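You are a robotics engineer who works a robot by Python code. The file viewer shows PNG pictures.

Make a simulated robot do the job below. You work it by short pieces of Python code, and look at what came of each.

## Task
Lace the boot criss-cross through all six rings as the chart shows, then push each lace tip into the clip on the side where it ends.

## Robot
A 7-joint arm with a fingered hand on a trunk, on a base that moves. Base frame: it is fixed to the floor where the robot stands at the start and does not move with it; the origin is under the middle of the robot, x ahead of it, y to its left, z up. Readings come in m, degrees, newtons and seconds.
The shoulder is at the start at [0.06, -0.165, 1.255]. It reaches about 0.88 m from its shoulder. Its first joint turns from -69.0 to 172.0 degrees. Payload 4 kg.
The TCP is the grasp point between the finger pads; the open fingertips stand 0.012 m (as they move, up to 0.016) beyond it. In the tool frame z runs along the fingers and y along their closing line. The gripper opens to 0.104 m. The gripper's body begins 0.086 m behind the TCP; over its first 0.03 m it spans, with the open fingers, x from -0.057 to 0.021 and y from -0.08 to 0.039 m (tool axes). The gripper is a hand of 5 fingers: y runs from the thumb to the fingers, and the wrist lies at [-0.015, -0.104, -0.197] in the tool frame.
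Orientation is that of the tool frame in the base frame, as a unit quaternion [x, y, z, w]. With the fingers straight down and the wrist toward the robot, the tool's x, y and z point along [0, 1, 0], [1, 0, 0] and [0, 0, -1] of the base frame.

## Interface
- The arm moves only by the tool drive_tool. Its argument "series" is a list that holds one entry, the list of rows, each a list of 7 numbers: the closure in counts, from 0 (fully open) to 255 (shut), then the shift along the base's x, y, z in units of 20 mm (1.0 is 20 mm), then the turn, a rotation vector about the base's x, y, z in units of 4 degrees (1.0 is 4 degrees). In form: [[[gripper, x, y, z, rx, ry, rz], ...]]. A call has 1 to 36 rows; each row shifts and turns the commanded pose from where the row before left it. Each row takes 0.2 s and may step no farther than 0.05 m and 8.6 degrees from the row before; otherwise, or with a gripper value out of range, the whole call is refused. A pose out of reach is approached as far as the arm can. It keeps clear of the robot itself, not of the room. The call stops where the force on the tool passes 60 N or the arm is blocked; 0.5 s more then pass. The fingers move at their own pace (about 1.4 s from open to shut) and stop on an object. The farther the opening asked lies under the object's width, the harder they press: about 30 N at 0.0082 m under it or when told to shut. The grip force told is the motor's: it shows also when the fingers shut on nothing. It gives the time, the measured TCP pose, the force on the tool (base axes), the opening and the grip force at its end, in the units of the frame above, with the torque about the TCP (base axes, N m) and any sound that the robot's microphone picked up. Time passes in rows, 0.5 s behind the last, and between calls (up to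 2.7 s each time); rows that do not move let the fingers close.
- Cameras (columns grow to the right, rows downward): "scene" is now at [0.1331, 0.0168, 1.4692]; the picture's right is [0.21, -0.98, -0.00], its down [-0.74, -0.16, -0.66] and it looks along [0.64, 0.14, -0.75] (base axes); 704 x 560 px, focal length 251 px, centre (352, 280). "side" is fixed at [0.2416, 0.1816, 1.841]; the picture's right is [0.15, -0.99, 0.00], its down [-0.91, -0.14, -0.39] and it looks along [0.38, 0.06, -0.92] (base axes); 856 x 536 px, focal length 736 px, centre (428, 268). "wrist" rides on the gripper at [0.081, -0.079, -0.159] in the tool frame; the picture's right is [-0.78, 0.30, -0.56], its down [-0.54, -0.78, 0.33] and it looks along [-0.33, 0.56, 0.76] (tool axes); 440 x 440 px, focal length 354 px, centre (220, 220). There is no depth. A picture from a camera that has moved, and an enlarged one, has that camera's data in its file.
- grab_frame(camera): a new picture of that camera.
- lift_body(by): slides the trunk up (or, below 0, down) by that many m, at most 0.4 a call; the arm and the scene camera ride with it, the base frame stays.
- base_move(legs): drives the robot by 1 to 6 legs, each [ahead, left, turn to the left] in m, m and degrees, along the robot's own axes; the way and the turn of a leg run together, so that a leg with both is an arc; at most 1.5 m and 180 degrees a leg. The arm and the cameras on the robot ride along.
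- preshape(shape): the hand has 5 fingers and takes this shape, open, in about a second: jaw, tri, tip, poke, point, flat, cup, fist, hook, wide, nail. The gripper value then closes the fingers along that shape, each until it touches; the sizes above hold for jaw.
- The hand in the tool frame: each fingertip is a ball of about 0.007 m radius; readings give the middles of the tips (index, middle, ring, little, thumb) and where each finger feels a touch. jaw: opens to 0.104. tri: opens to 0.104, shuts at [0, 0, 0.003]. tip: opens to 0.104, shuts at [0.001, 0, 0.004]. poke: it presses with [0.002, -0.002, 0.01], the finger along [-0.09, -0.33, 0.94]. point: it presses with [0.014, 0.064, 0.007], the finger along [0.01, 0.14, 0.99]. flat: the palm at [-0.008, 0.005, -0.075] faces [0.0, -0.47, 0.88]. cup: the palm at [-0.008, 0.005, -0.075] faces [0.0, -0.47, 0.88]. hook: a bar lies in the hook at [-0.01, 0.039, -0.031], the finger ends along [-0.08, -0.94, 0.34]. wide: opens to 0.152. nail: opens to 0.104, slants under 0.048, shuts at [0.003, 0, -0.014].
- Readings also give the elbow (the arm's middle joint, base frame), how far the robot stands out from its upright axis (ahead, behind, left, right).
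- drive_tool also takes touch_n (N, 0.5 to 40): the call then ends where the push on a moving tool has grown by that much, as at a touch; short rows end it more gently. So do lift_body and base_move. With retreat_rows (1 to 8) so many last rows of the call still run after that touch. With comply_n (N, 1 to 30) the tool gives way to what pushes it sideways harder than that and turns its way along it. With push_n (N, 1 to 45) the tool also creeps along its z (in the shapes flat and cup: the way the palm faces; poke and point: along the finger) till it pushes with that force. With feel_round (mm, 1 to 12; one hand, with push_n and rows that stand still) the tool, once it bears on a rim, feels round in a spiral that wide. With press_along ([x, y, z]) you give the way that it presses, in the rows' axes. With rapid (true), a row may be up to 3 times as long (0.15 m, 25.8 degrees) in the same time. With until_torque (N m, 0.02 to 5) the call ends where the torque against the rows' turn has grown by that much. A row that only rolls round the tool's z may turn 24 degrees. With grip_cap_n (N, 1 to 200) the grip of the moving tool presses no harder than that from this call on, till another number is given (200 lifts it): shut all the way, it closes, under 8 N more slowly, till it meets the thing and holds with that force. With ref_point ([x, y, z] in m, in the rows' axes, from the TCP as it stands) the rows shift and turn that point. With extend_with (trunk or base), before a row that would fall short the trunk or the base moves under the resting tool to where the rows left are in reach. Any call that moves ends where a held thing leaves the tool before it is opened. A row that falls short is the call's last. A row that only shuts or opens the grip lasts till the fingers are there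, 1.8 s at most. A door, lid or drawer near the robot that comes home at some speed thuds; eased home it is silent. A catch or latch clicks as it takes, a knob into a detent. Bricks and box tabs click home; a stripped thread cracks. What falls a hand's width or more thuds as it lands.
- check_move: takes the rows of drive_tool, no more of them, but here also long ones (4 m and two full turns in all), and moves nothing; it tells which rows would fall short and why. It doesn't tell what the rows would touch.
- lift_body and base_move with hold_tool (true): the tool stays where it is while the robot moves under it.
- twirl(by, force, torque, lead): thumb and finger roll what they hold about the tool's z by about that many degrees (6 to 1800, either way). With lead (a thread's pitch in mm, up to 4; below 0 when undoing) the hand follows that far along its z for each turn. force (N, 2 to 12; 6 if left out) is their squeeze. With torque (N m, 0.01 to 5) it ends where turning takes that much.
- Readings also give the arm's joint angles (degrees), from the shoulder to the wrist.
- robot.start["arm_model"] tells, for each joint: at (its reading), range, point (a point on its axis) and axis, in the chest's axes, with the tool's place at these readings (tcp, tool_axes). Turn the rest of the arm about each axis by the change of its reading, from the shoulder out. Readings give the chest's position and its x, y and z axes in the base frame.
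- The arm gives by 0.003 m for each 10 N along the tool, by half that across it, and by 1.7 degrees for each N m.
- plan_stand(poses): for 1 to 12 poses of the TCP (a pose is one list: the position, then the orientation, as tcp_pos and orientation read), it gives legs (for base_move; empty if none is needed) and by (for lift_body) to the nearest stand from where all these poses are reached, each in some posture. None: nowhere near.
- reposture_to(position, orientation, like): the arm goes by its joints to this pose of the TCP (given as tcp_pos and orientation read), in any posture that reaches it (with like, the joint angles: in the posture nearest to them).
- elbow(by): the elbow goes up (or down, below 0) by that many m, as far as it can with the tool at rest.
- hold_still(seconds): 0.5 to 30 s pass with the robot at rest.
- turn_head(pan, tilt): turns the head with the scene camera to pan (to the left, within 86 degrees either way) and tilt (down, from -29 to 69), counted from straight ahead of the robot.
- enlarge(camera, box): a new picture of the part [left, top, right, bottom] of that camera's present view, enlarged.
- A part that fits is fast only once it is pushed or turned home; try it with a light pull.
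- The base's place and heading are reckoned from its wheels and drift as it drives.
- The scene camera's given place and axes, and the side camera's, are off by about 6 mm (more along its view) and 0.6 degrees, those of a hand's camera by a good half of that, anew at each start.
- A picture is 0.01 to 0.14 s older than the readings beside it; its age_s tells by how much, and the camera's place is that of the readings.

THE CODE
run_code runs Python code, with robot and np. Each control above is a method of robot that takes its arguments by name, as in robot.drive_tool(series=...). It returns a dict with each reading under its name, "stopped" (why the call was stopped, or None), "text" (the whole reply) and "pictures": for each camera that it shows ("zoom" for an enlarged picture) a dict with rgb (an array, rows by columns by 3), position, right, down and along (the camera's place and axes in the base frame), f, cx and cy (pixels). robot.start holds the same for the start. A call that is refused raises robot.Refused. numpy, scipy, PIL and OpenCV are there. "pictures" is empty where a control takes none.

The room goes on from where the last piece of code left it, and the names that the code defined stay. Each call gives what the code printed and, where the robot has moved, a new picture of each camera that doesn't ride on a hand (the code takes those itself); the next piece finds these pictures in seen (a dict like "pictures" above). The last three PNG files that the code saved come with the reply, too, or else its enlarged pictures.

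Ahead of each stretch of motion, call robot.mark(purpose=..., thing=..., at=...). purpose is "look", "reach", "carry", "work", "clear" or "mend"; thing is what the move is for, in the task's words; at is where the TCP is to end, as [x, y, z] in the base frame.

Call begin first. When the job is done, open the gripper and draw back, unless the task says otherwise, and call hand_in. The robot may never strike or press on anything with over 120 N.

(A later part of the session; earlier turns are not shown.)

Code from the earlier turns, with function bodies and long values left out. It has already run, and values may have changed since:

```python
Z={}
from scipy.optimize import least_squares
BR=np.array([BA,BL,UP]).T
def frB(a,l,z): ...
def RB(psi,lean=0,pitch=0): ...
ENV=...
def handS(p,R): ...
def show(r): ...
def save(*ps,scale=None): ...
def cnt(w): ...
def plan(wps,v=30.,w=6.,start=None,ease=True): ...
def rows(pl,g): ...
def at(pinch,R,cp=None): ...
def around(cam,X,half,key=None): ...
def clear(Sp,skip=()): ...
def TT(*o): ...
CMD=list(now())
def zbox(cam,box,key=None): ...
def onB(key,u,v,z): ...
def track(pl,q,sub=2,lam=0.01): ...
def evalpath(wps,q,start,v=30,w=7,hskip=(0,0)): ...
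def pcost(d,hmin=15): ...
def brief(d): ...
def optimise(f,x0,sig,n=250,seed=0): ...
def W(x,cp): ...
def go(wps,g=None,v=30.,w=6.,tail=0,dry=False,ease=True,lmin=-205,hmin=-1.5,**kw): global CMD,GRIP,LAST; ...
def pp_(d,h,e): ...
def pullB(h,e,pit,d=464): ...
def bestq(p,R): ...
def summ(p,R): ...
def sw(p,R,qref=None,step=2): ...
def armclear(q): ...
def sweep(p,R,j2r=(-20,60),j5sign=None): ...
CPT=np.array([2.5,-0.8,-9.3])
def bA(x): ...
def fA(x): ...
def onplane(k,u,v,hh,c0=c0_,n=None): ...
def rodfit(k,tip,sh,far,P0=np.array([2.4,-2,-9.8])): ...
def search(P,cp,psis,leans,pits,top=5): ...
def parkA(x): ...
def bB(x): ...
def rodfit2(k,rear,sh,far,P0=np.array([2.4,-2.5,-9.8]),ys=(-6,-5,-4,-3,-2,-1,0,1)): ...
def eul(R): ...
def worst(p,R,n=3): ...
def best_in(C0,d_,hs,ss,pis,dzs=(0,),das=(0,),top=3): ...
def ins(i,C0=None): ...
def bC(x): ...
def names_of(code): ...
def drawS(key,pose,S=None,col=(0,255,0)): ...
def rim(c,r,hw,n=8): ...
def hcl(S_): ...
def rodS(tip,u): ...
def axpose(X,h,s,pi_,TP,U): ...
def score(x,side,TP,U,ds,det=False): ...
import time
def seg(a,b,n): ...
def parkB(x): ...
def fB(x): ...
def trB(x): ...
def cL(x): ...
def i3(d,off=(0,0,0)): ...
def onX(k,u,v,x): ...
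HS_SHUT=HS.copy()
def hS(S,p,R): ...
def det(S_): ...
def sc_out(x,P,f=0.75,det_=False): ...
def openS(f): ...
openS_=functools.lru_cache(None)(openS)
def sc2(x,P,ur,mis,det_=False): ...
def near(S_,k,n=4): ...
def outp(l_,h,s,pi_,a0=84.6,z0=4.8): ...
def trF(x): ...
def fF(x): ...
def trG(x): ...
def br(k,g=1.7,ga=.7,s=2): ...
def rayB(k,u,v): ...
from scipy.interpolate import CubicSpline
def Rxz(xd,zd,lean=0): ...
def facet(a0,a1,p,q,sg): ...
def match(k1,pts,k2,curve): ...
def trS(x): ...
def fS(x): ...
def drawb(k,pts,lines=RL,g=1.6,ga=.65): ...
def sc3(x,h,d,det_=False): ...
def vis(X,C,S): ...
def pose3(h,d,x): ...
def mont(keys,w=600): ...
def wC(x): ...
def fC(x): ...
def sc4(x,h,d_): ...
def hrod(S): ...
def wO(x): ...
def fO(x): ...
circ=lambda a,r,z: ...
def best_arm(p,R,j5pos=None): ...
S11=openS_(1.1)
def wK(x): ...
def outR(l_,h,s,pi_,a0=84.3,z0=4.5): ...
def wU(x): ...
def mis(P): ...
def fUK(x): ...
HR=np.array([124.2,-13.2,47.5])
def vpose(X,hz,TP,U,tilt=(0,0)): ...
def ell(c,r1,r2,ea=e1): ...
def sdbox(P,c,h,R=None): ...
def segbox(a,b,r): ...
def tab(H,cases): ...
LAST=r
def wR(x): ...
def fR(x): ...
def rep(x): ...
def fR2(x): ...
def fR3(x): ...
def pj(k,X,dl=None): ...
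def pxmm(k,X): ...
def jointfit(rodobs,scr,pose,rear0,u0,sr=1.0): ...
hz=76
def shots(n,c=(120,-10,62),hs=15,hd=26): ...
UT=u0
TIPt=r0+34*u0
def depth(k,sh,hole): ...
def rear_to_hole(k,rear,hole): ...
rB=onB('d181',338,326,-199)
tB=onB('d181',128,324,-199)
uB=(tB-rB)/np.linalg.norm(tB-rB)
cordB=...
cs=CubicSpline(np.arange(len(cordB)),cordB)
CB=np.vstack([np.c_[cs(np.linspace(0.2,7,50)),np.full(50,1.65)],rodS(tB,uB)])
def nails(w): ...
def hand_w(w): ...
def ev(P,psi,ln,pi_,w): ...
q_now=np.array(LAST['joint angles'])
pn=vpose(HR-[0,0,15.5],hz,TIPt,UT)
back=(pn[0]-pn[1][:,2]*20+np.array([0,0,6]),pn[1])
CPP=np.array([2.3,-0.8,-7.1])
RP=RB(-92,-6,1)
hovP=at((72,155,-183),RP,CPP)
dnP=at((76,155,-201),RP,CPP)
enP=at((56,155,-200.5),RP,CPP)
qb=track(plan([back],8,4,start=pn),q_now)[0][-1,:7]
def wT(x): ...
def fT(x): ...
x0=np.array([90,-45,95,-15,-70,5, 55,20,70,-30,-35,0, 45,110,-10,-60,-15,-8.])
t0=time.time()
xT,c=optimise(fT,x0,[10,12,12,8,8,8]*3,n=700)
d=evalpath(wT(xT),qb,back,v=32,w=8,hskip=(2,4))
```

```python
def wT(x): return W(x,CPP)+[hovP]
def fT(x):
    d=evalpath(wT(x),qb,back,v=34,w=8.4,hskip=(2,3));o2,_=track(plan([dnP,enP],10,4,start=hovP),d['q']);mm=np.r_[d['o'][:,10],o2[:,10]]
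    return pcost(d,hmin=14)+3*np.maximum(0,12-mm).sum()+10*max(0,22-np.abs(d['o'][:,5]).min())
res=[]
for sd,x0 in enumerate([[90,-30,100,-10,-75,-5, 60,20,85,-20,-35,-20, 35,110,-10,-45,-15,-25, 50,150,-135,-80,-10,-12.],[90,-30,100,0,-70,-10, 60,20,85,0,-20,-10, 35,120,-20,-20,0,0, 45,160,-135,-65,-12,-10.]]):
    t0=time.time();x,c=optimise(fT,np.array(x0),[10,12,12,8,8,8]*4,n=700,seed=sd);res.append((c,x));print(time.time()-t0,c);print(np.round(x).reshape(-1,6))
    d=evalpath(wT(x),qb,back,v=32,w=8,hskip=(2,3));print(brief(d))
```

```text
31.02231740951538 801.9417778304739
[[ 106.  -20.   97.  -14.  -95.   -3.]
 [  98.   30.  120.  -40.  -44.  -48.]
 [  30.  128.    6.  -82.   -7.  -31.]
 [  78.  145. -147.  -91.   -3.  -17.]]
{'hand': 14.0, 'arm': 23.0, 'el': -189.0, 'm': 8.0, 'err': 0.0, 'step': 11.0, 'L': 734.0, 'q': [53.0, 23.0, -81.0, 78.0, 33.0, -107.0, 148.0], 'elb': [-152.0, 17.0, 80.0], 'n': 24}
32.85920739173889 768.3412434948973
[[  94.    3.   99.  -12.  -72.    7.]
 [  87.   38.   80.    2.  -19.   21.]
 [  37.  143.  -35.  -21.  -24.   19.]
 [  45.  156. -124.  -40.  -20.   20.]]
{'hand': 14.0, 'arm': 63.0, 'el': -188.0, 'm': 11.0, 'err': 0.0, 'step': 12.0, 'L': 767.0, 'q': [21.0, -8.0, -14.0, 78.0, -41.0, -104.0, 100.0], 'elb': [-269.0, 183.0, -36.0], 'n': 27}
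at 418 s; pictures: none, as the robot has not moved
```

```python
HS=HS_SHUT;tipR=ENV.pop('tipR')
robot.mark(purpose="work", thing="press the lace tip home in the right hole of the clip", at=[float(v) for v in frB(*pn[0])])
r=go([vpose(HR-[0,0,18.5],hz,TIPt,UT)],v=1.8,w=2,tail=2,hmin=-2)
robot.mark(purpose="clear", thing="lace tip in the right hole of the clip", at=[float(v) for v in frB(*back[0])])
sh=BR@(pn[0]-CMD[0])/20
LAST=robot.drive_tool(series=[[[255,*sh,0,0,0],[cnt(10),0,0,0,0,0,0],[cnt(10),0,0,0,0,0,0]]]);GRIP=cnt(10);show(LAST);CMD[0]=pn[0].copy();HS=openS_(0.85)
shots(182,c=(122,-10,54))
```

```text
rows 7 hand ((0.7, 'clip'), 4, 5) elbow l min -91 joint margin 34 err 0.0 arm (39.9, 'plate') end [  13.   40.    2.   75.  130.  -51.    6. -331.  -89.   25.]
t 419.3 stop None tcpB [130.2  -6.1  57.3] F [-0.1, 0.2, 6.3] w 0.0 gf 15.7 q [14.1, 40.1, 2.2, 74.5, 129.5, -50.9, 5.8] elbow [-332.  -86.   25.] tips [0.0042, 0.0053, -0.0129] [0.0039, -0.0086, -0.0157] chestz 1.2551
    mean force: [-0.28, -0.23, 5.22]
    touch: [[0.0016, 0.0004, -0.0078], -, -, -, [0.0025, -0.0037, -0.0076]]
    joints allow a turn about the tool's z of: [120.0, -70.0]
read-cmd [ 1.36 -2.02  2.39] [ 0.24 -0.29 -0.24]
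t 421.2 stop None tcpB [131.1  -5.4  54.6] F [-0.4, 0.4, 0.0] w 0.0109 gf 0.0 q [14.1, 40.2, 2.1, 74.4, 129.3, -50.9, 6.0] elbow [-332.  -86.   25.] tips [0.0025, 0.0129, -0.0131] [0.003, -0.0127, -0.0141] chestz 1.2549
    mean force: [0.16, 0.21, 0.06]
    joints allow a turn about the tool's z of: [120.0, -70.0]
at 421 s; pictures: scene, side, v0.png, v1.png, v2.png
```

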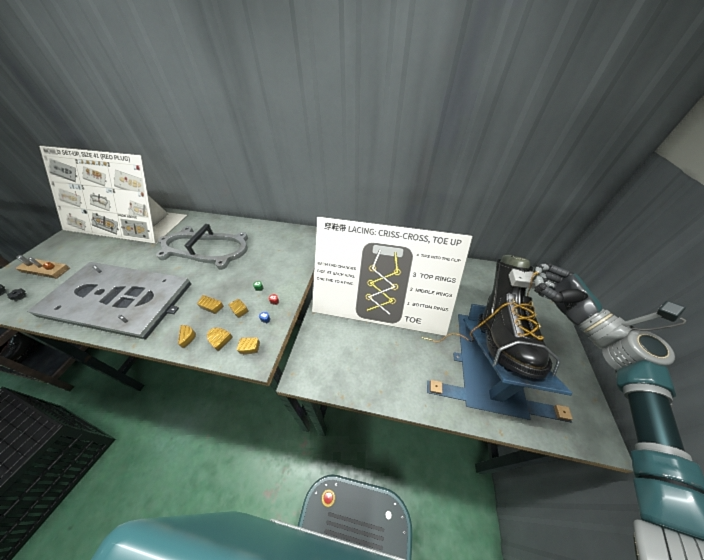

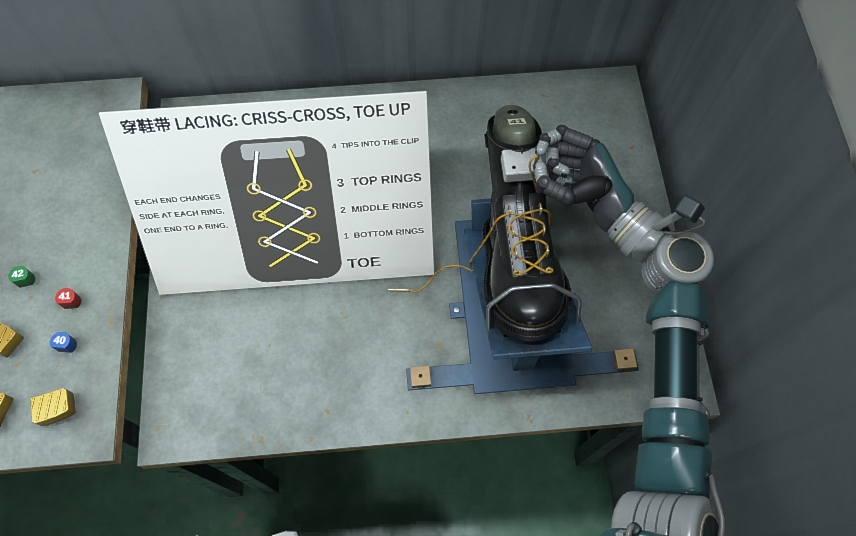

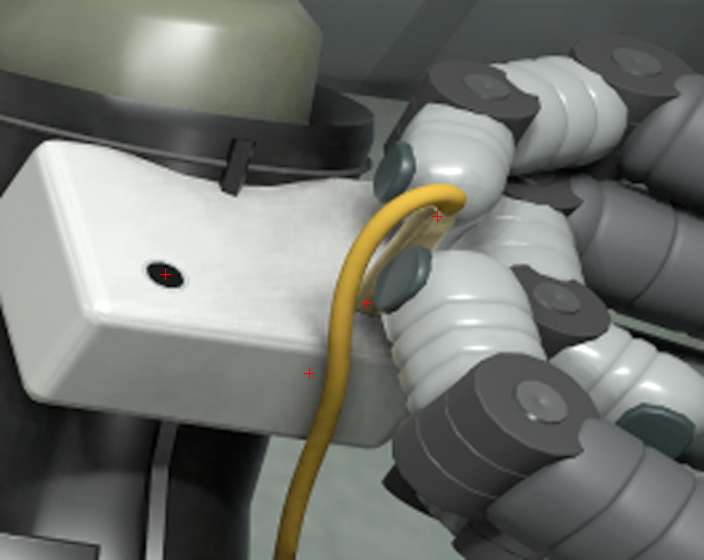

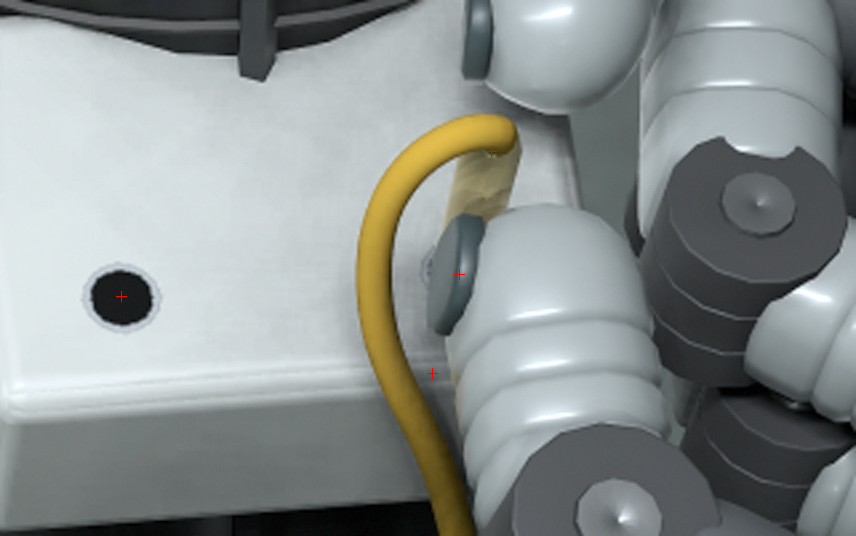

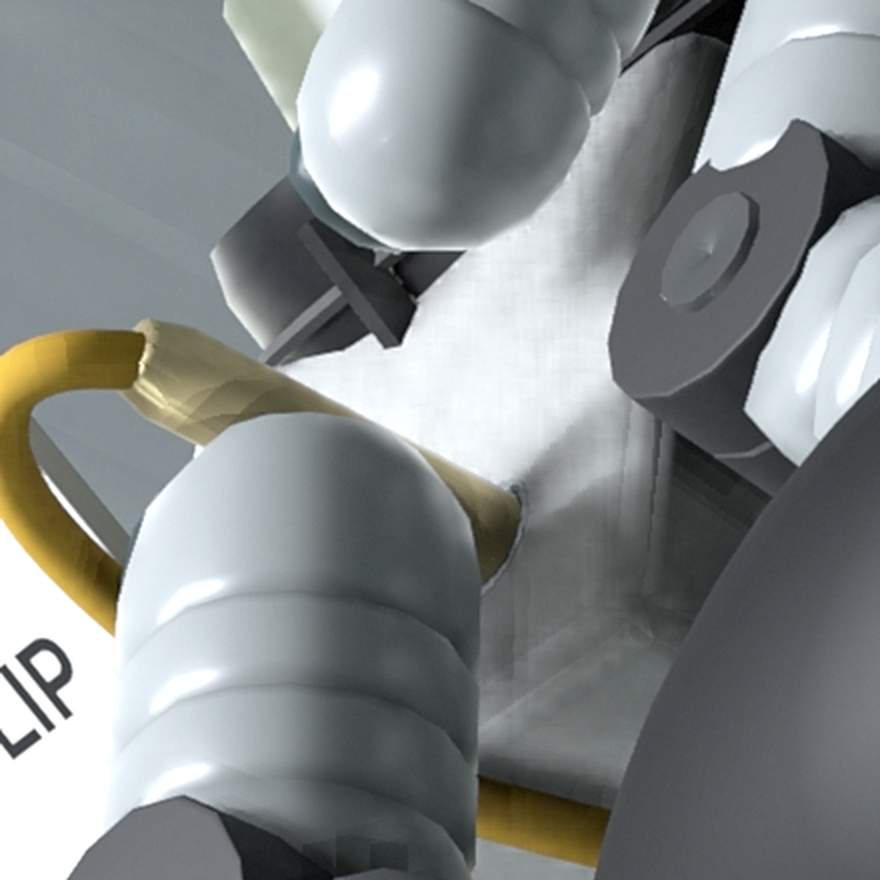

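```python
r=go([back],v=7,w=3,hmin=0)
ENV['tipR']=tipR;q_now=np.array(LAST['joint angles'])
xT=res[1][1].copy()
for x in (xT,np.array([96,-18,100,-12,-74,5, 84,38,82,0,-22,18, 40,140,-30,-24,-22,17, 48,156,-128,-52,-16,15.])):
    d=evalpath(wT(x),q_now,CMD,v=30,w=7.5,hskip=(1,3));print(brief(d))
pl=plan(wT(x),30,7.5,start=tuple(CMD));print([clear(handS(p,R)) for p,R in zip(pl[0],pl[1])])
around('scene',(122,-5,50),16,'s183');around('side',(122,-5,50),28,'d183');save(Z['s183'],Z['d183'])
```

```text
rows 5 hand ((4.5, 'clip'), 0, 5) elbow l min -96 joint margin 33 err 0.0 arm (43.0, 'plate') end [  13.   42.    4.   73.  131.  -53.    6. -332.  -96.   31.]
t 422.5 stop None tcpB [126.1 -24.6  62.1] F [-0.3, 0.1, -0.4] w 0.0108 gf 0.1 q [13.8, 41.5, 3.6, 73.3, 130.1, -53.0, 6.1] elbow [-333.  -92.   32.] tips [0.0025, 0.0129, -0.0131] [0.003, -0.0127, -0.0141] chestz 1.2549
    joints allow a turn about the tool's z of: [120.0, -70.0]
read-cmd [ 2.12 -1.16 -0.09] [-0.   -0.05 -0.17]
{'hand': 6.0, 'arm': 63.0, 'el': -187.0, 'm': 12.0, 'err': 0.0, 'step': 11.0, 'L': 767.0, 'q': [21.0, -8.0, -13.0, 78.0, -42.0, -103.0, 100.0], 'elb': [-270.0, 184.0, -36.0], 'n': 29}
{'hand': 15.0, 'arm': 66.0, 'el': -188.0, 'm': 8.0, 'err': 0.0, 'step': 13.0, 'L': 766.0, 'q': [23.0, -2.0, -21.0, 78.0, -33.0, -107.0, 105.0], 'elb': [-260.0, 152.0, -35.0], 'n': 27}
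[(12.6, 'tipR'), (15.1, 'tipR'), (21.0, 'tipR'), (23.9, 'tipR'), (24.1, 'tipR'), (24.2, 'tipR'), (24.2, 'tipR'), (21.8, 'tipR'), (19.8, 'tipR'), (20.6, 'tipR'), (20.5, 'tipR'), (18.8, 'tipR'), (32.6, 'tipR'), (34.3, 'rings'), (35.7, 'sideL'), (33.1, 'barL'), (26.1, 'legL'), (27.5, 'toe'), (28.3, 'plate'), (32.9, 'plate'), (37.8, 'plate'), (40.8, 'chart'), (32.8, 'chart'), (25.7, 'chart'), (19.6, 'chart'), (15.5, 'chart'), (12.8, 'chart')]
at 423 s; pictures: scene, side, v0.png, v1.png
```

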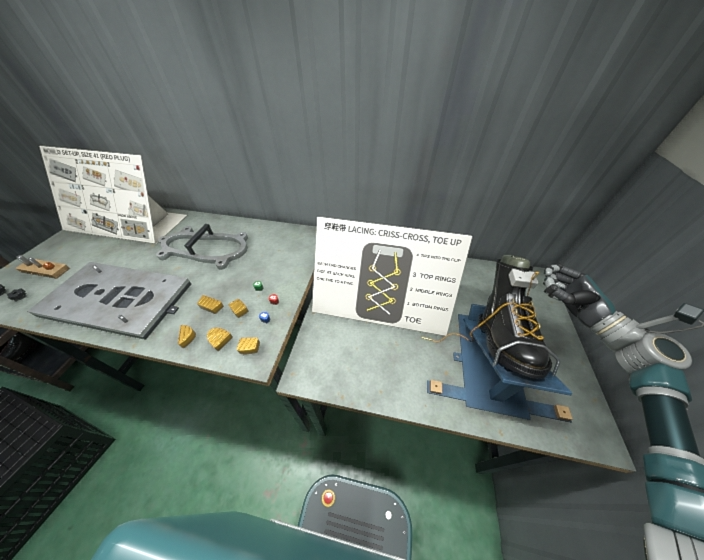

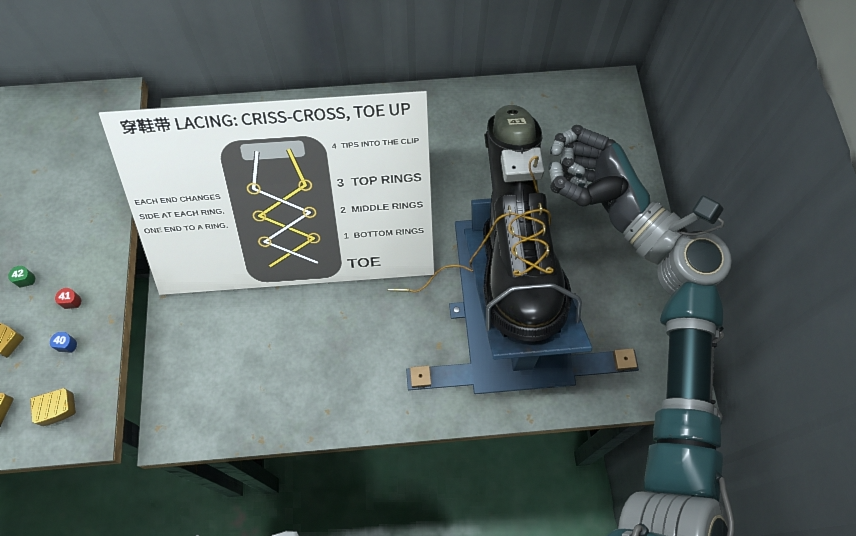

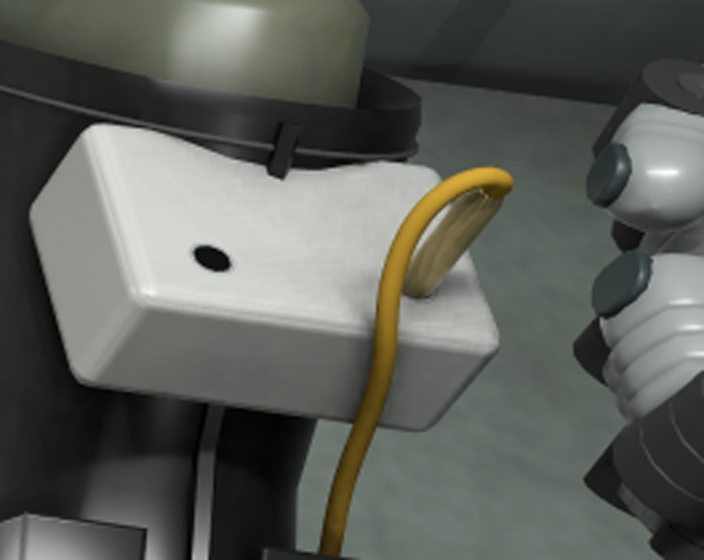

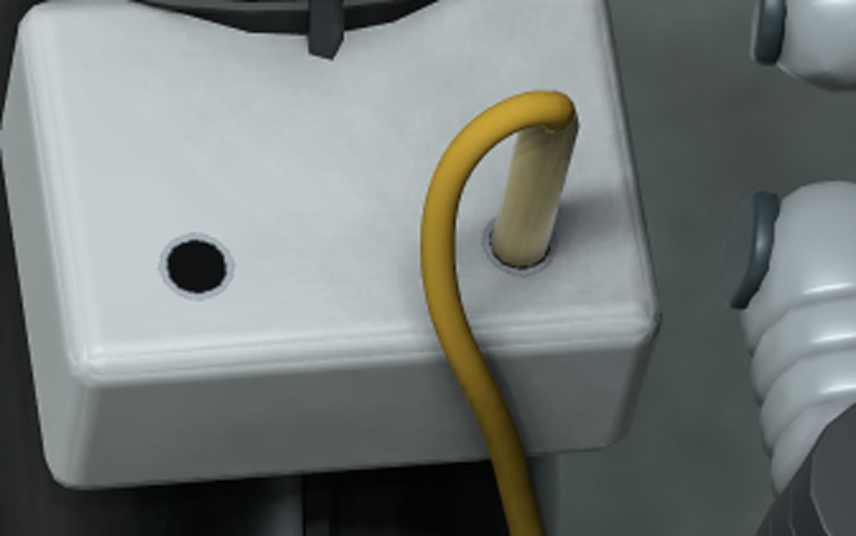

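```python
xT=np.array([96,-18,100,-12,-74,5, 84,38,82,1,-21,20, 39,142,-32,-22,-23,19, 46,156,-126,-44,-19,19.])
d=evalpath(wT(xT),q_now,CMD,v=30,w=7.5,hskip=(1,3));print(brief(d))
pl=plan(wT(xT),30,7.5,start=tuple(CMD));rw=rows(pl,GRIP);ck=robot.check_move(series=[rw])['text'].split('fingertips')[0];print(ck)
assert 'every row is in reach' in ck and d['hand']>12
robot.mark(purpose="reach", thing="left lace tip, lying too near the chart for a pinch", at=[float(v) for v in frB(*dnP[0])])
r=go(wT(xT),v=30,w=7.5,tail=1,hmin=8)
q_now=np.array(LAST['joint angles']); print(armclear(q_now))
zbox('wrist',[110,190,330,410],'w184');zbox('wrist',[0,0,440,440],'w184b');around('scene',(70,150,-170),40,'s184')
save(br('w184',1.2,.8),Z['w184b'],Z['s184'])
```

```text
{'hand': 15.0, 'arm': 64.0, 'el': -188.0, 'm': 11.0, 'err': 0.0, 'step': 12.0, 'L': 774.0, 'q': [21.0, -7.0, -15.0, 78.0, -40.0, -104.0, 101.0], 'elb': [-268.0, 177.0, -36.0], 'n': 28}
every row is in reach

rows 29 hand ((12.6, 'tipR'), 0, 28) elbow l min -188 joint margin 11 err 0.3 arm (67.0, 'plate') end [  21.   -7.  -15.   78.  -40. -104.  101. -268.  177.  -36.]
t 428.8 stop None tcpB [  73.1  152.4 -193.3] F [0.7, -0.1, 0.6] w 0.0108 gf 0.1 q [23.2, -1.8, -21.6, 77.2, -32.1, -106.7, 106.0] elbow [-259.  151.  -31.] tips [0.0025, 0.0129, -0.0131] [0.003, -0.0127, -0.0141] chestz 1.2549
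    joints allow a turn about the tool's z of: [100.0, -300.0]
read-cmd [ 2.7  -1.69 -3.06] [-0.11 -0.1  -0.08]
(76.0, 'plate')
at 429 s; pictures: scene, side, v0.png, v1.png, v2.png
```

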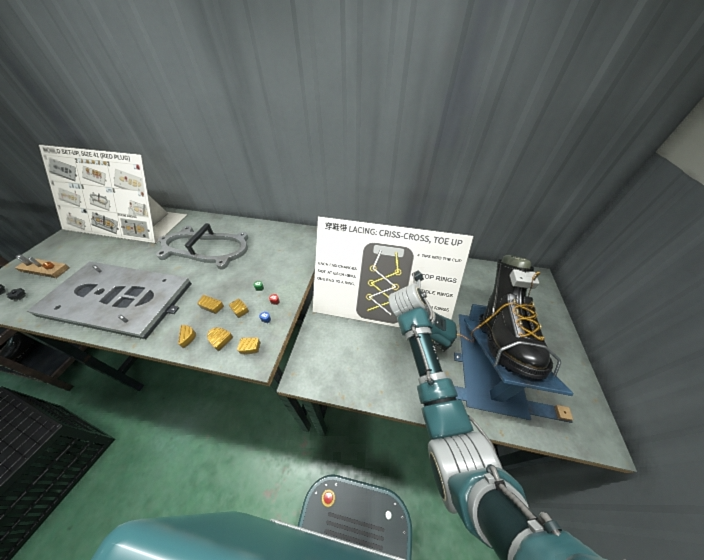

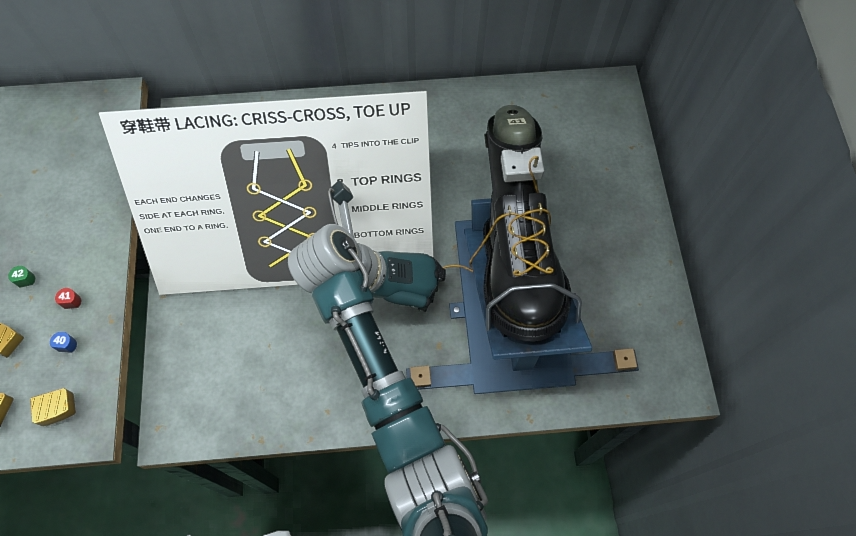

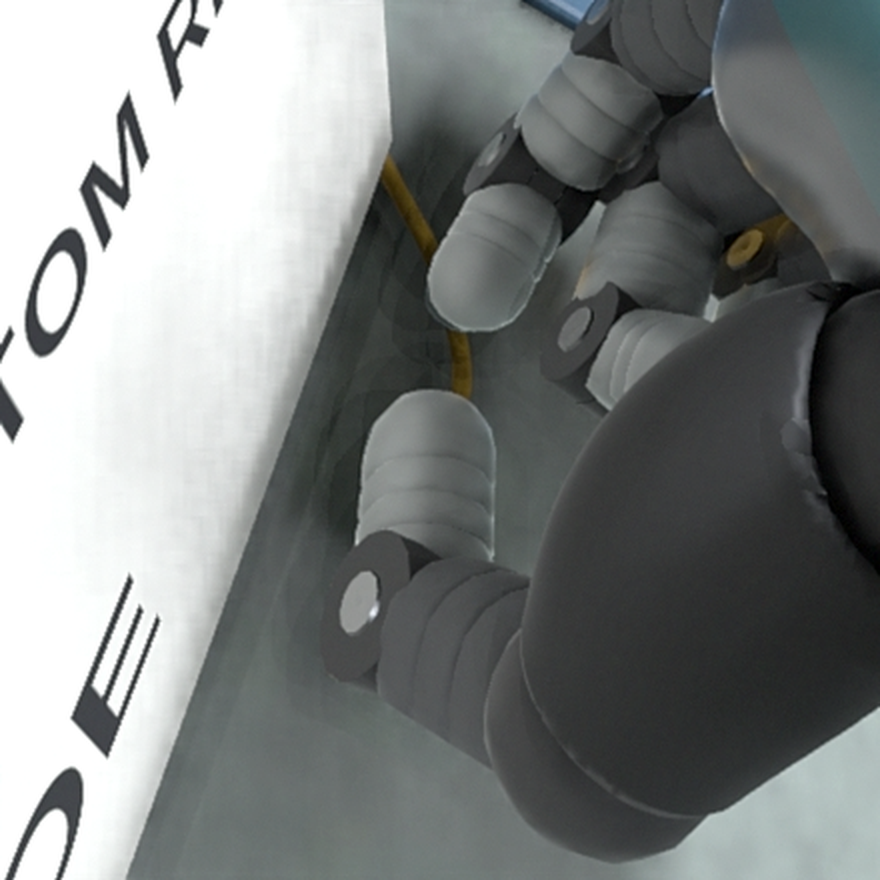

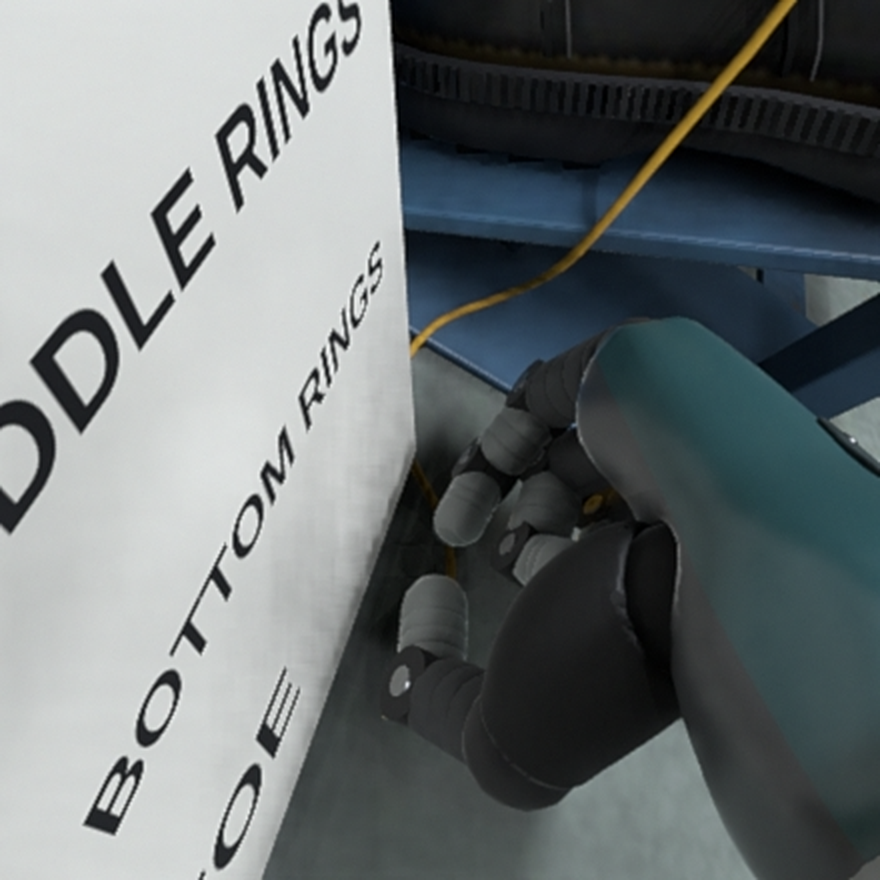

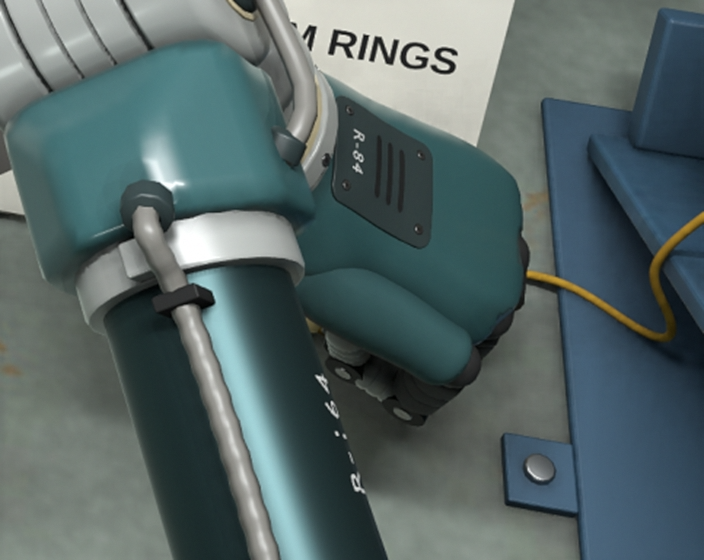

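```python
print(TT(('d181',571,180),('s181',459,268),('w184',391,142)))
print('E corner',TT(('s181',132,115),('w184',108,757)),TT(('s181',142,52),('w184',131,576)))
cl=cs(np.linspace(0,7,200))
def fo(x):
    res=[x/np.array([3,3,2.])]
    uv=np.array([pj('w184',X,x) for X in cl])
    for p in [(388,170),(408,207),(430,245),(459,345),(463,385)]: res.append([np.linalg.norm(uv-p,axis=1).min()/3])
    return np.concatenate(res)
Z['w184'].pop('dl',None)
so=least_squares(fo,np.array([1,-1,-1.]),diff_step=0.2);print(so.x,so.fun)
Z['w184']['dl']=so.x
print(TT(('d181',571,180),('s181',459,268),('w184',391,142)))
save(drawb('w184',[rB,tB],[cl[::5],[rB,tB]],1.8,.6))
```

```text
(array([  85. ,  115.8, -193.1]), [0.0006, 0.001, 0.001])
E corner (array([  97.4,  204.4, -171.2]), [0.0083, 0.0083]) (array([ 106.3,  198. , -157.1]), [0.0013, 0.0013])
[ 3.4663  0.3385 -0.3397] [ 1.1554  0.1128 -0.1699  0.4203  0.2709  0.2732  0.7278  0.6713]
(array([  87. ,  114.9, -196.4]), [0.0009, 0.0011, 0.0003])
at 429 s; pictures: v0.png
```

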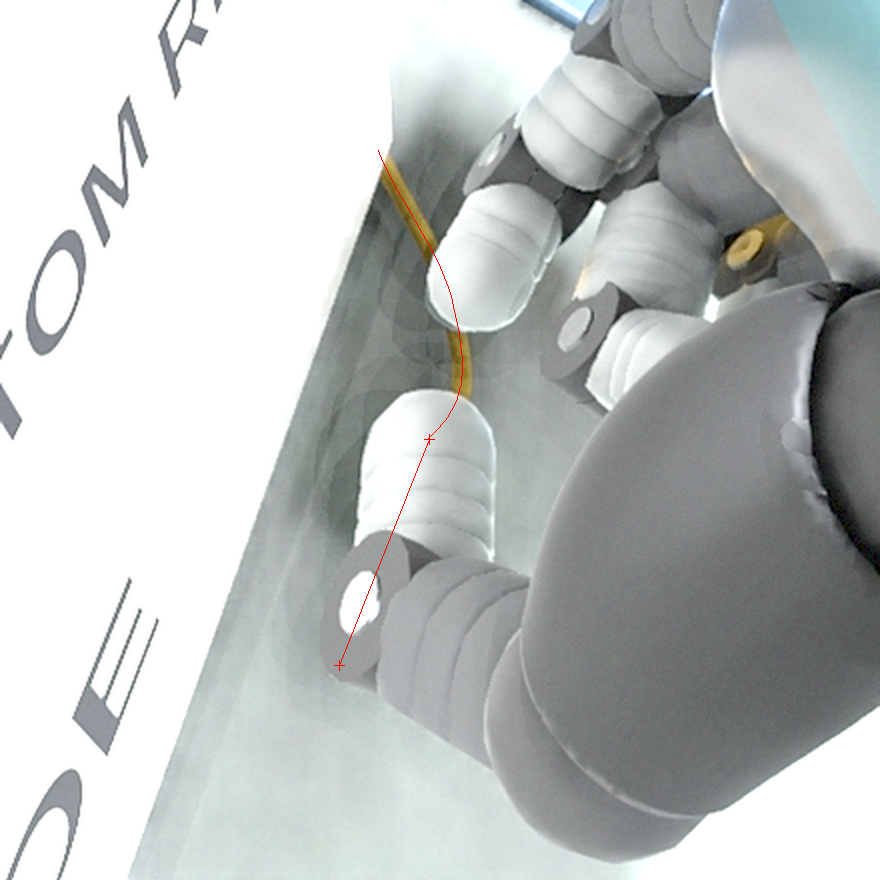

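```python
ENV['chart']=(ENV['chart'][0]+np.array([2.5,0,0]),ENV['chart'][1],ENV['chart'][2])
CMD[0]=CMD[0]+np.array([2.9,-0.3,-1.7])
print(CMD[0]+CMD[1]@CPP,ev((76.6,155),-92,-6,1,11))
r=go([at((76.4,155,-193),RP,CPP),at((76.6,155,-203.5),RP,CPP)],v=2.4,w=2,hmin=-6,touch_n=2,ease=False)
zbox('wrist',[110,190,330,410],'w185')
save(drawb('w185',[rB,tB],[cl[::5],[rB,tB]],1.8,.6))
```

```text
[  74.9  154.7 -184.7] (np.float64(4.260008449890274), np.float64(1.6147986819315476))
rows 8 hand ((-2.7, 'table'), 7, 8) elbow l min 150 joint margin 8 err 0.0 arm (76.6, 'chart') end [  23.   -2.  -21.   74.  -32. -104.  108. -257.  152.  -33.]
t 431.3 stop stopped in row 8: the force on the tool changed by as much as was asked; the commanded pose now lies on the row's line, as far along as the tool got tcpB [  73.1  153.  -209.7] F [-0.8, 0.2, 0.4] w 0.0108 gf 0.1 q [23.6, -0.3, -24.1, 74.6, -29.1, -105.5, 109.2] elbow [-260.  141.  -33.] tips [0.0025, 0.0129, -0.0131] [0.003, -0.0127, -0.0141] chestz 1.2553
    joints allow a turn about the tool's z of: [90.0, -300.0]
    stopped in row 8: the force on the tool changed by as much as was asked; the commanded pose now lies on the row's line, as far along as the tool got
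read-cmd [-1.97 -1.15  1.04] [-0.12 -0.1   0.04]
CMD reset to reading
at 431 s; pictures: scene, side, v0.png
```

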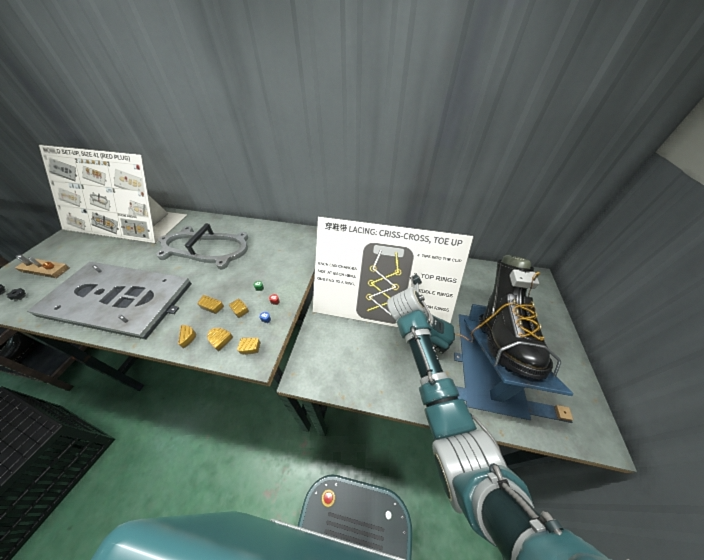

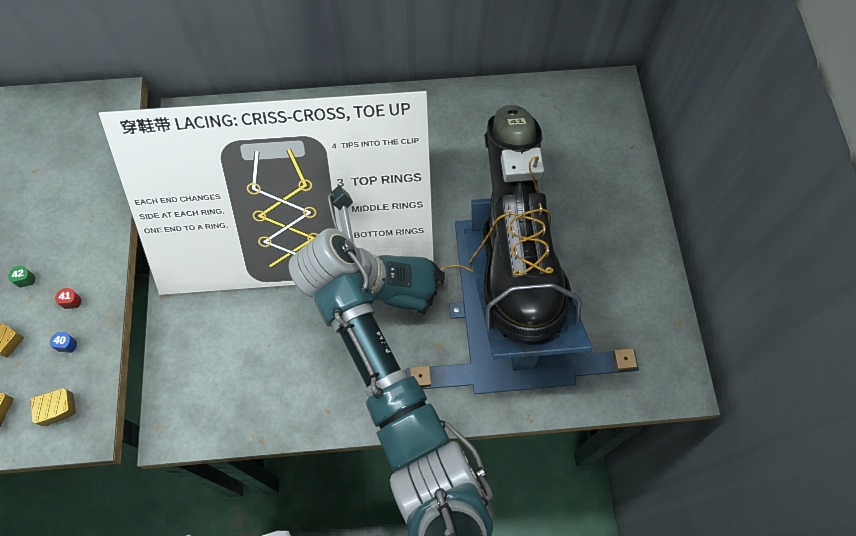

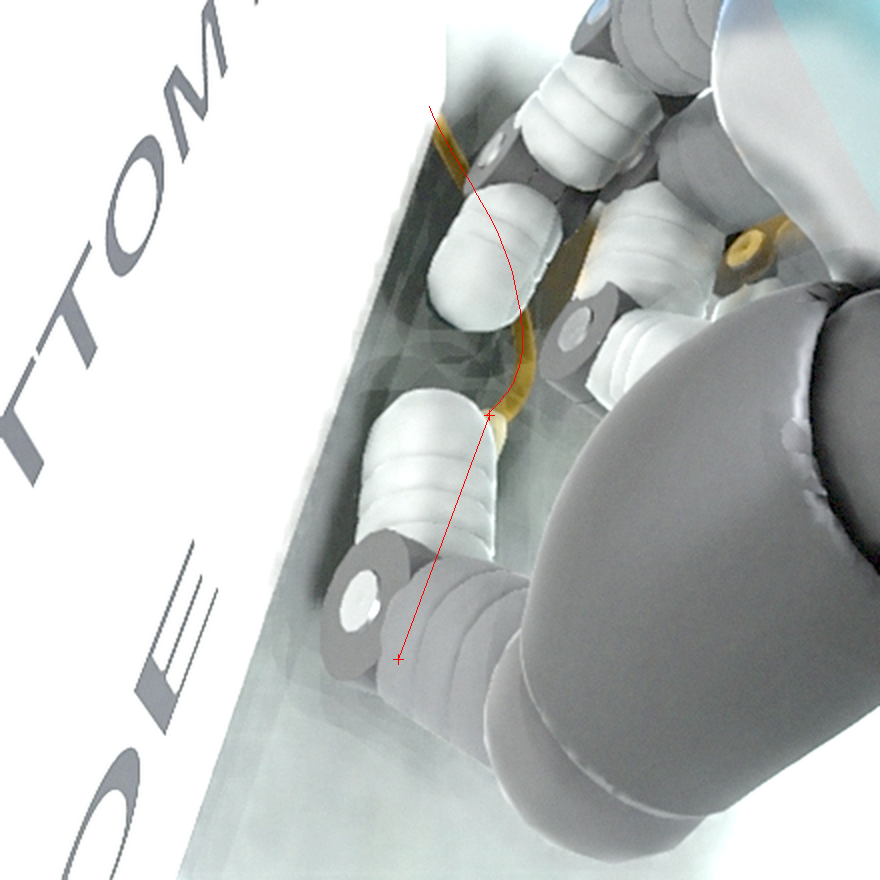

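```python
pc,Rc=CMD
robot.mark(purpose="work", thing="slide the left lace tip away from the chart", at=[float(v) for v in frB(*(pc+[-25,1,0]))])
r=go([(pc+np.array([-25,1,0.2]),Rc)],v=3.5,w=2,hmin=-6,touch_n=3,tail=1)
zbox('wrist',[110,190,330,410],'w186')
save(drawb('w186',[rB,tB],[cl[::5],[rB,tB]],1.6,.6))
```

```text
rows 10 hand ((-1.7, 'table'), 0, 9) elbow l min 136 joint margin 7 err 0.0 arm (71.4, 'plate') end [  20.    1.  -25.   81.  -30. -108.  109. -277.  136.  -43.]
t 433.0 stop stopped in row 6: the force on the tool changed by as much as was asked; the commanded pose now lies on the row's line, as far along as the tool got tcpB [  61.4  151.5 -208.9] F [-0.5, -0.5, 2.3] w 0.011 gf 0.0 q [21.8, 0.0, -24.2, 77.2, -29.5, -106.3, 109.0] elbow [-269.  141.  -37.] tips [0.0033, 0.0119, -0.0143] [0.0019, -0.0128, -0.0156] chestz 1.2553
    touch: [-, -, -, -, [-0.0015, -0.0097, -0.008]]
    joints allow a turn about the tool's z of: [90.0, -310.0]
    stopped in row 6: the force on the tool changed by as much as was asked; the commanded pose now lies on the row's line, as far along as the tool got
read-cmd [13.38 -2.49  0.6 ] [-0.  0.  0.]
CMD reset to reading
at 433 s; pictures: scene, side, v0.png
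```

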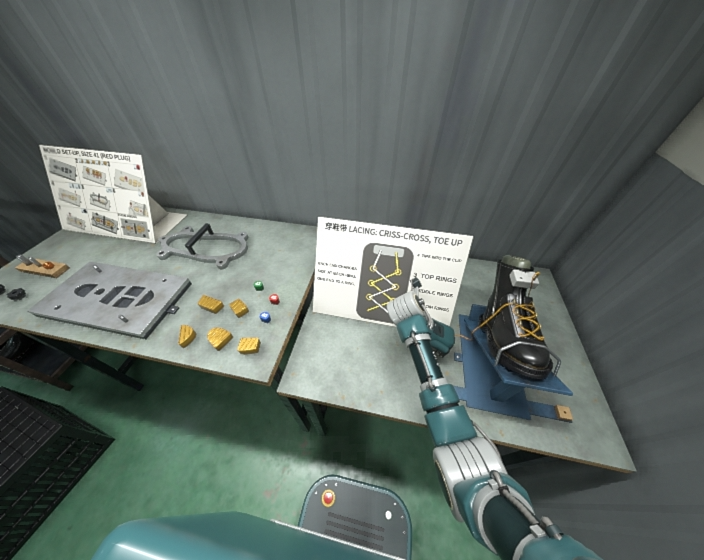

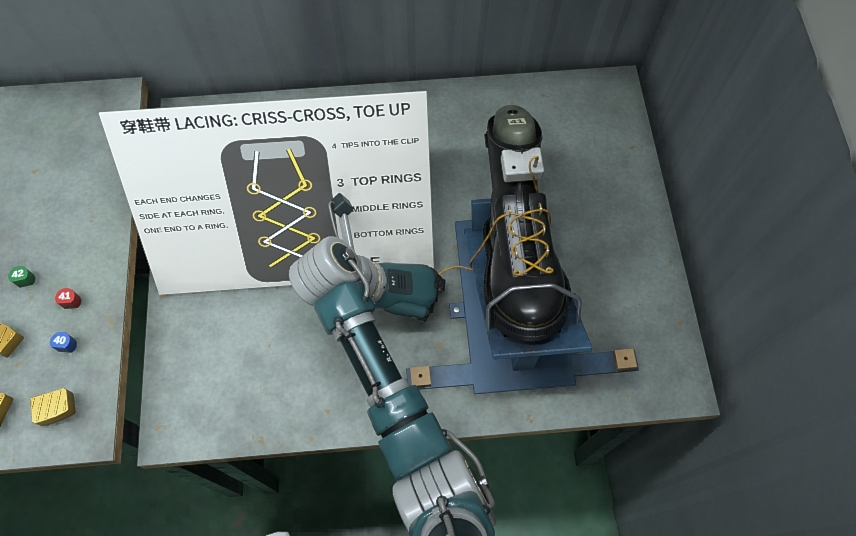

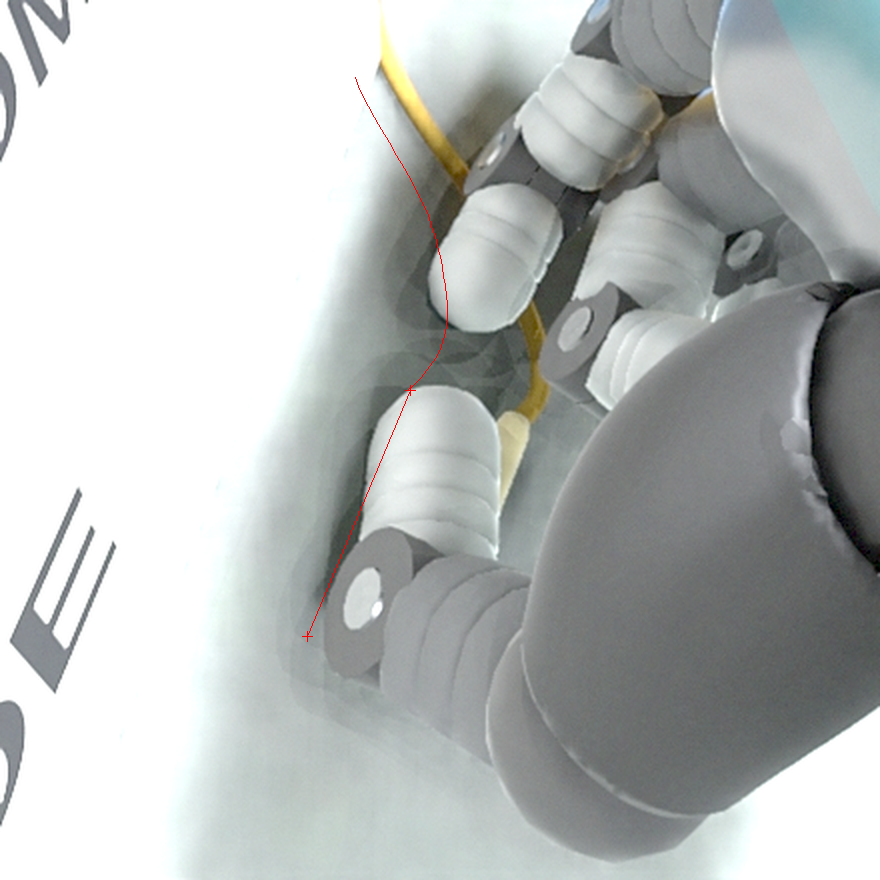

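```python
pc,Rc=CMD
r=go([(pc+np.array([-3,0,0.7]),Rc),(pc+np.array([-14,1,1.0]),Rc)],v=3.5,w=2,hmin=-6,touch_n=3,tail=1)
zbox('wrist',[110,190,330,410],'w187')
save(drawb('w187',[rB,tB],[cl[::5],[rB,tB]],1.2,.75))
```

```text
rows 7 hand ((-0.5, 'table'), 0, 6) elbow l min 136 joint margin 7 err 0.0 arm (74.1, 'plate') end [  19.    1.  -25.   81.  -30. -108.  109. -278.  136.  -43.]
t 434.7 stop None tcpB [  47.6  153.9 -209.1] F [-0.2, 0.0, 1.7] w 0.0111 gf 0.1 q [19.5, 0.3, -24.6, 80.6, -30.2, -107.5, 108.9] elbow [-281.  140.  -41.] tips [0.0027, 0.0127, -0.0135] [0.0019, -0.0128, -0.0156] chestz 1.2553
    touch: [-, -, -, -, [-0.0023, -0.0081, -0.0069]]
    joints allow a turn about the tool's z of: [100.0, -310.0]
read-cmd [ 0.18  1.47 -1.2 ] [-0.  0.  0.]
at 435 s; pictures: scene, side, v0.png
```

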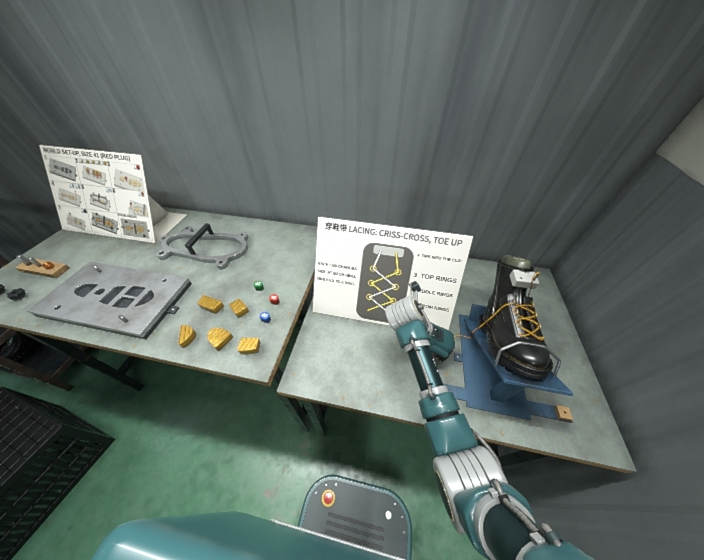

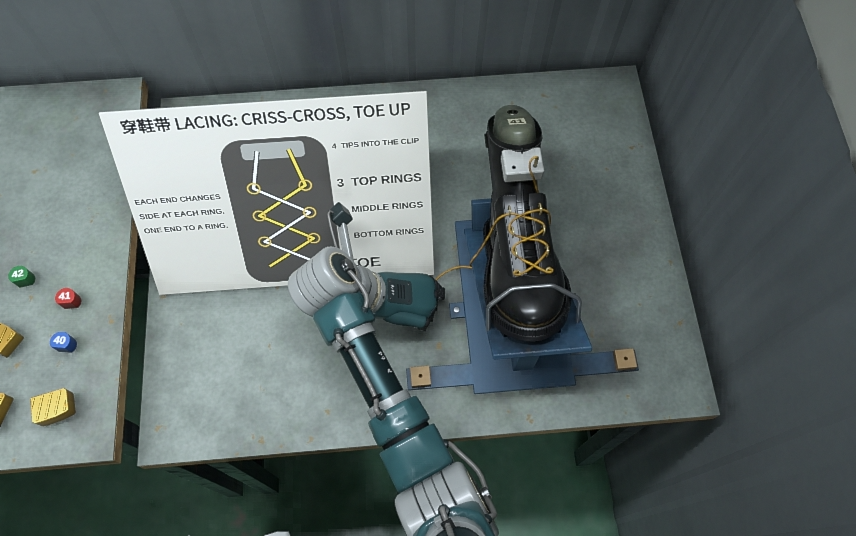

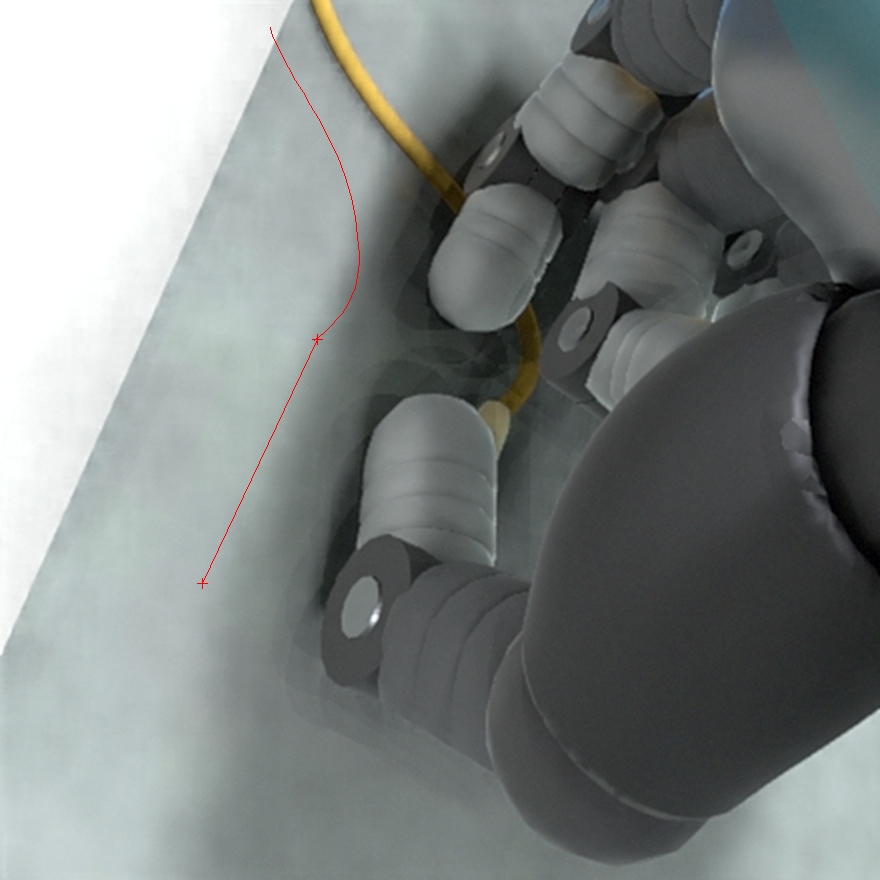

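```python
r_=onB('w187',499,406,-200.0);print(r_,onB('w187',485,440,-200.0))
q_now=np.array(LAST['joint angles']);pc,Rc=CMD;P0=pc+Rc@CPP
PB=np.array([r_[0]+0.8,r_[1]+4.5,-198.8]);RpB=RB(-12,-4,2.3);hovB=at(PB+[0,0,13],RpB,CPT)
w=[at(P0+[1.5,0,6],Rc,CPP),at(P0+[-2,1,20],RB(-75,-7,2),CPP),at(PB+[-1,0,22],RB(-35,-5,2),CPT),hovB]
HS=S11;d=evalpath(w,q_now,CMD,v=10,w=7,hskip=(2,0));print(brief(d),clear(hS(S11,*at(PB,RpB,CPT)),('table',)))
assert d['arm']>12 and d['m']>4
robot.mark(purpose="reach", thing="left lace tip, by its rear end", at=[float(v) for v in frB(*at(PB,RpB,CPT)[0])])
r=go(w,g=cnt(13),v=10,w=7,tail=1,hmin=-2)
q_now=np.array(LAST['joint angles']); print(armclear(q_now))
zbox('wrist',[110,190,310,390],'w188');around('scene',(50,150,-170),40,'s188')
save(br('w188',1.2,.8),Z['s188'])
```

```text
[  37.9  151.8 -200. ] [  38.7  157.3 -200. ]
{'hand': 12.0, 'arm': 5.0, 'el': -41.0, 'm': 7.0, 'err': 0.0, 'step': 5.0, 'L': 198.0, 'q': [12.0, 33.0, -37.0, 105.0, 4.0, -67.0, 57.0], 'elb': [-334.0, -41.0, -12.0], 'n': 14} (10.4, 'chart')
Traceback (most recent call last):
  File "code423", line 6, in <module>
    assert d['arm']>12 and d['m']>4
           ^^^^^^^^^^^^^^^^^^^^^^^^
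AssertionError
at 435 s; pictures: none, as the robot has not moved
```

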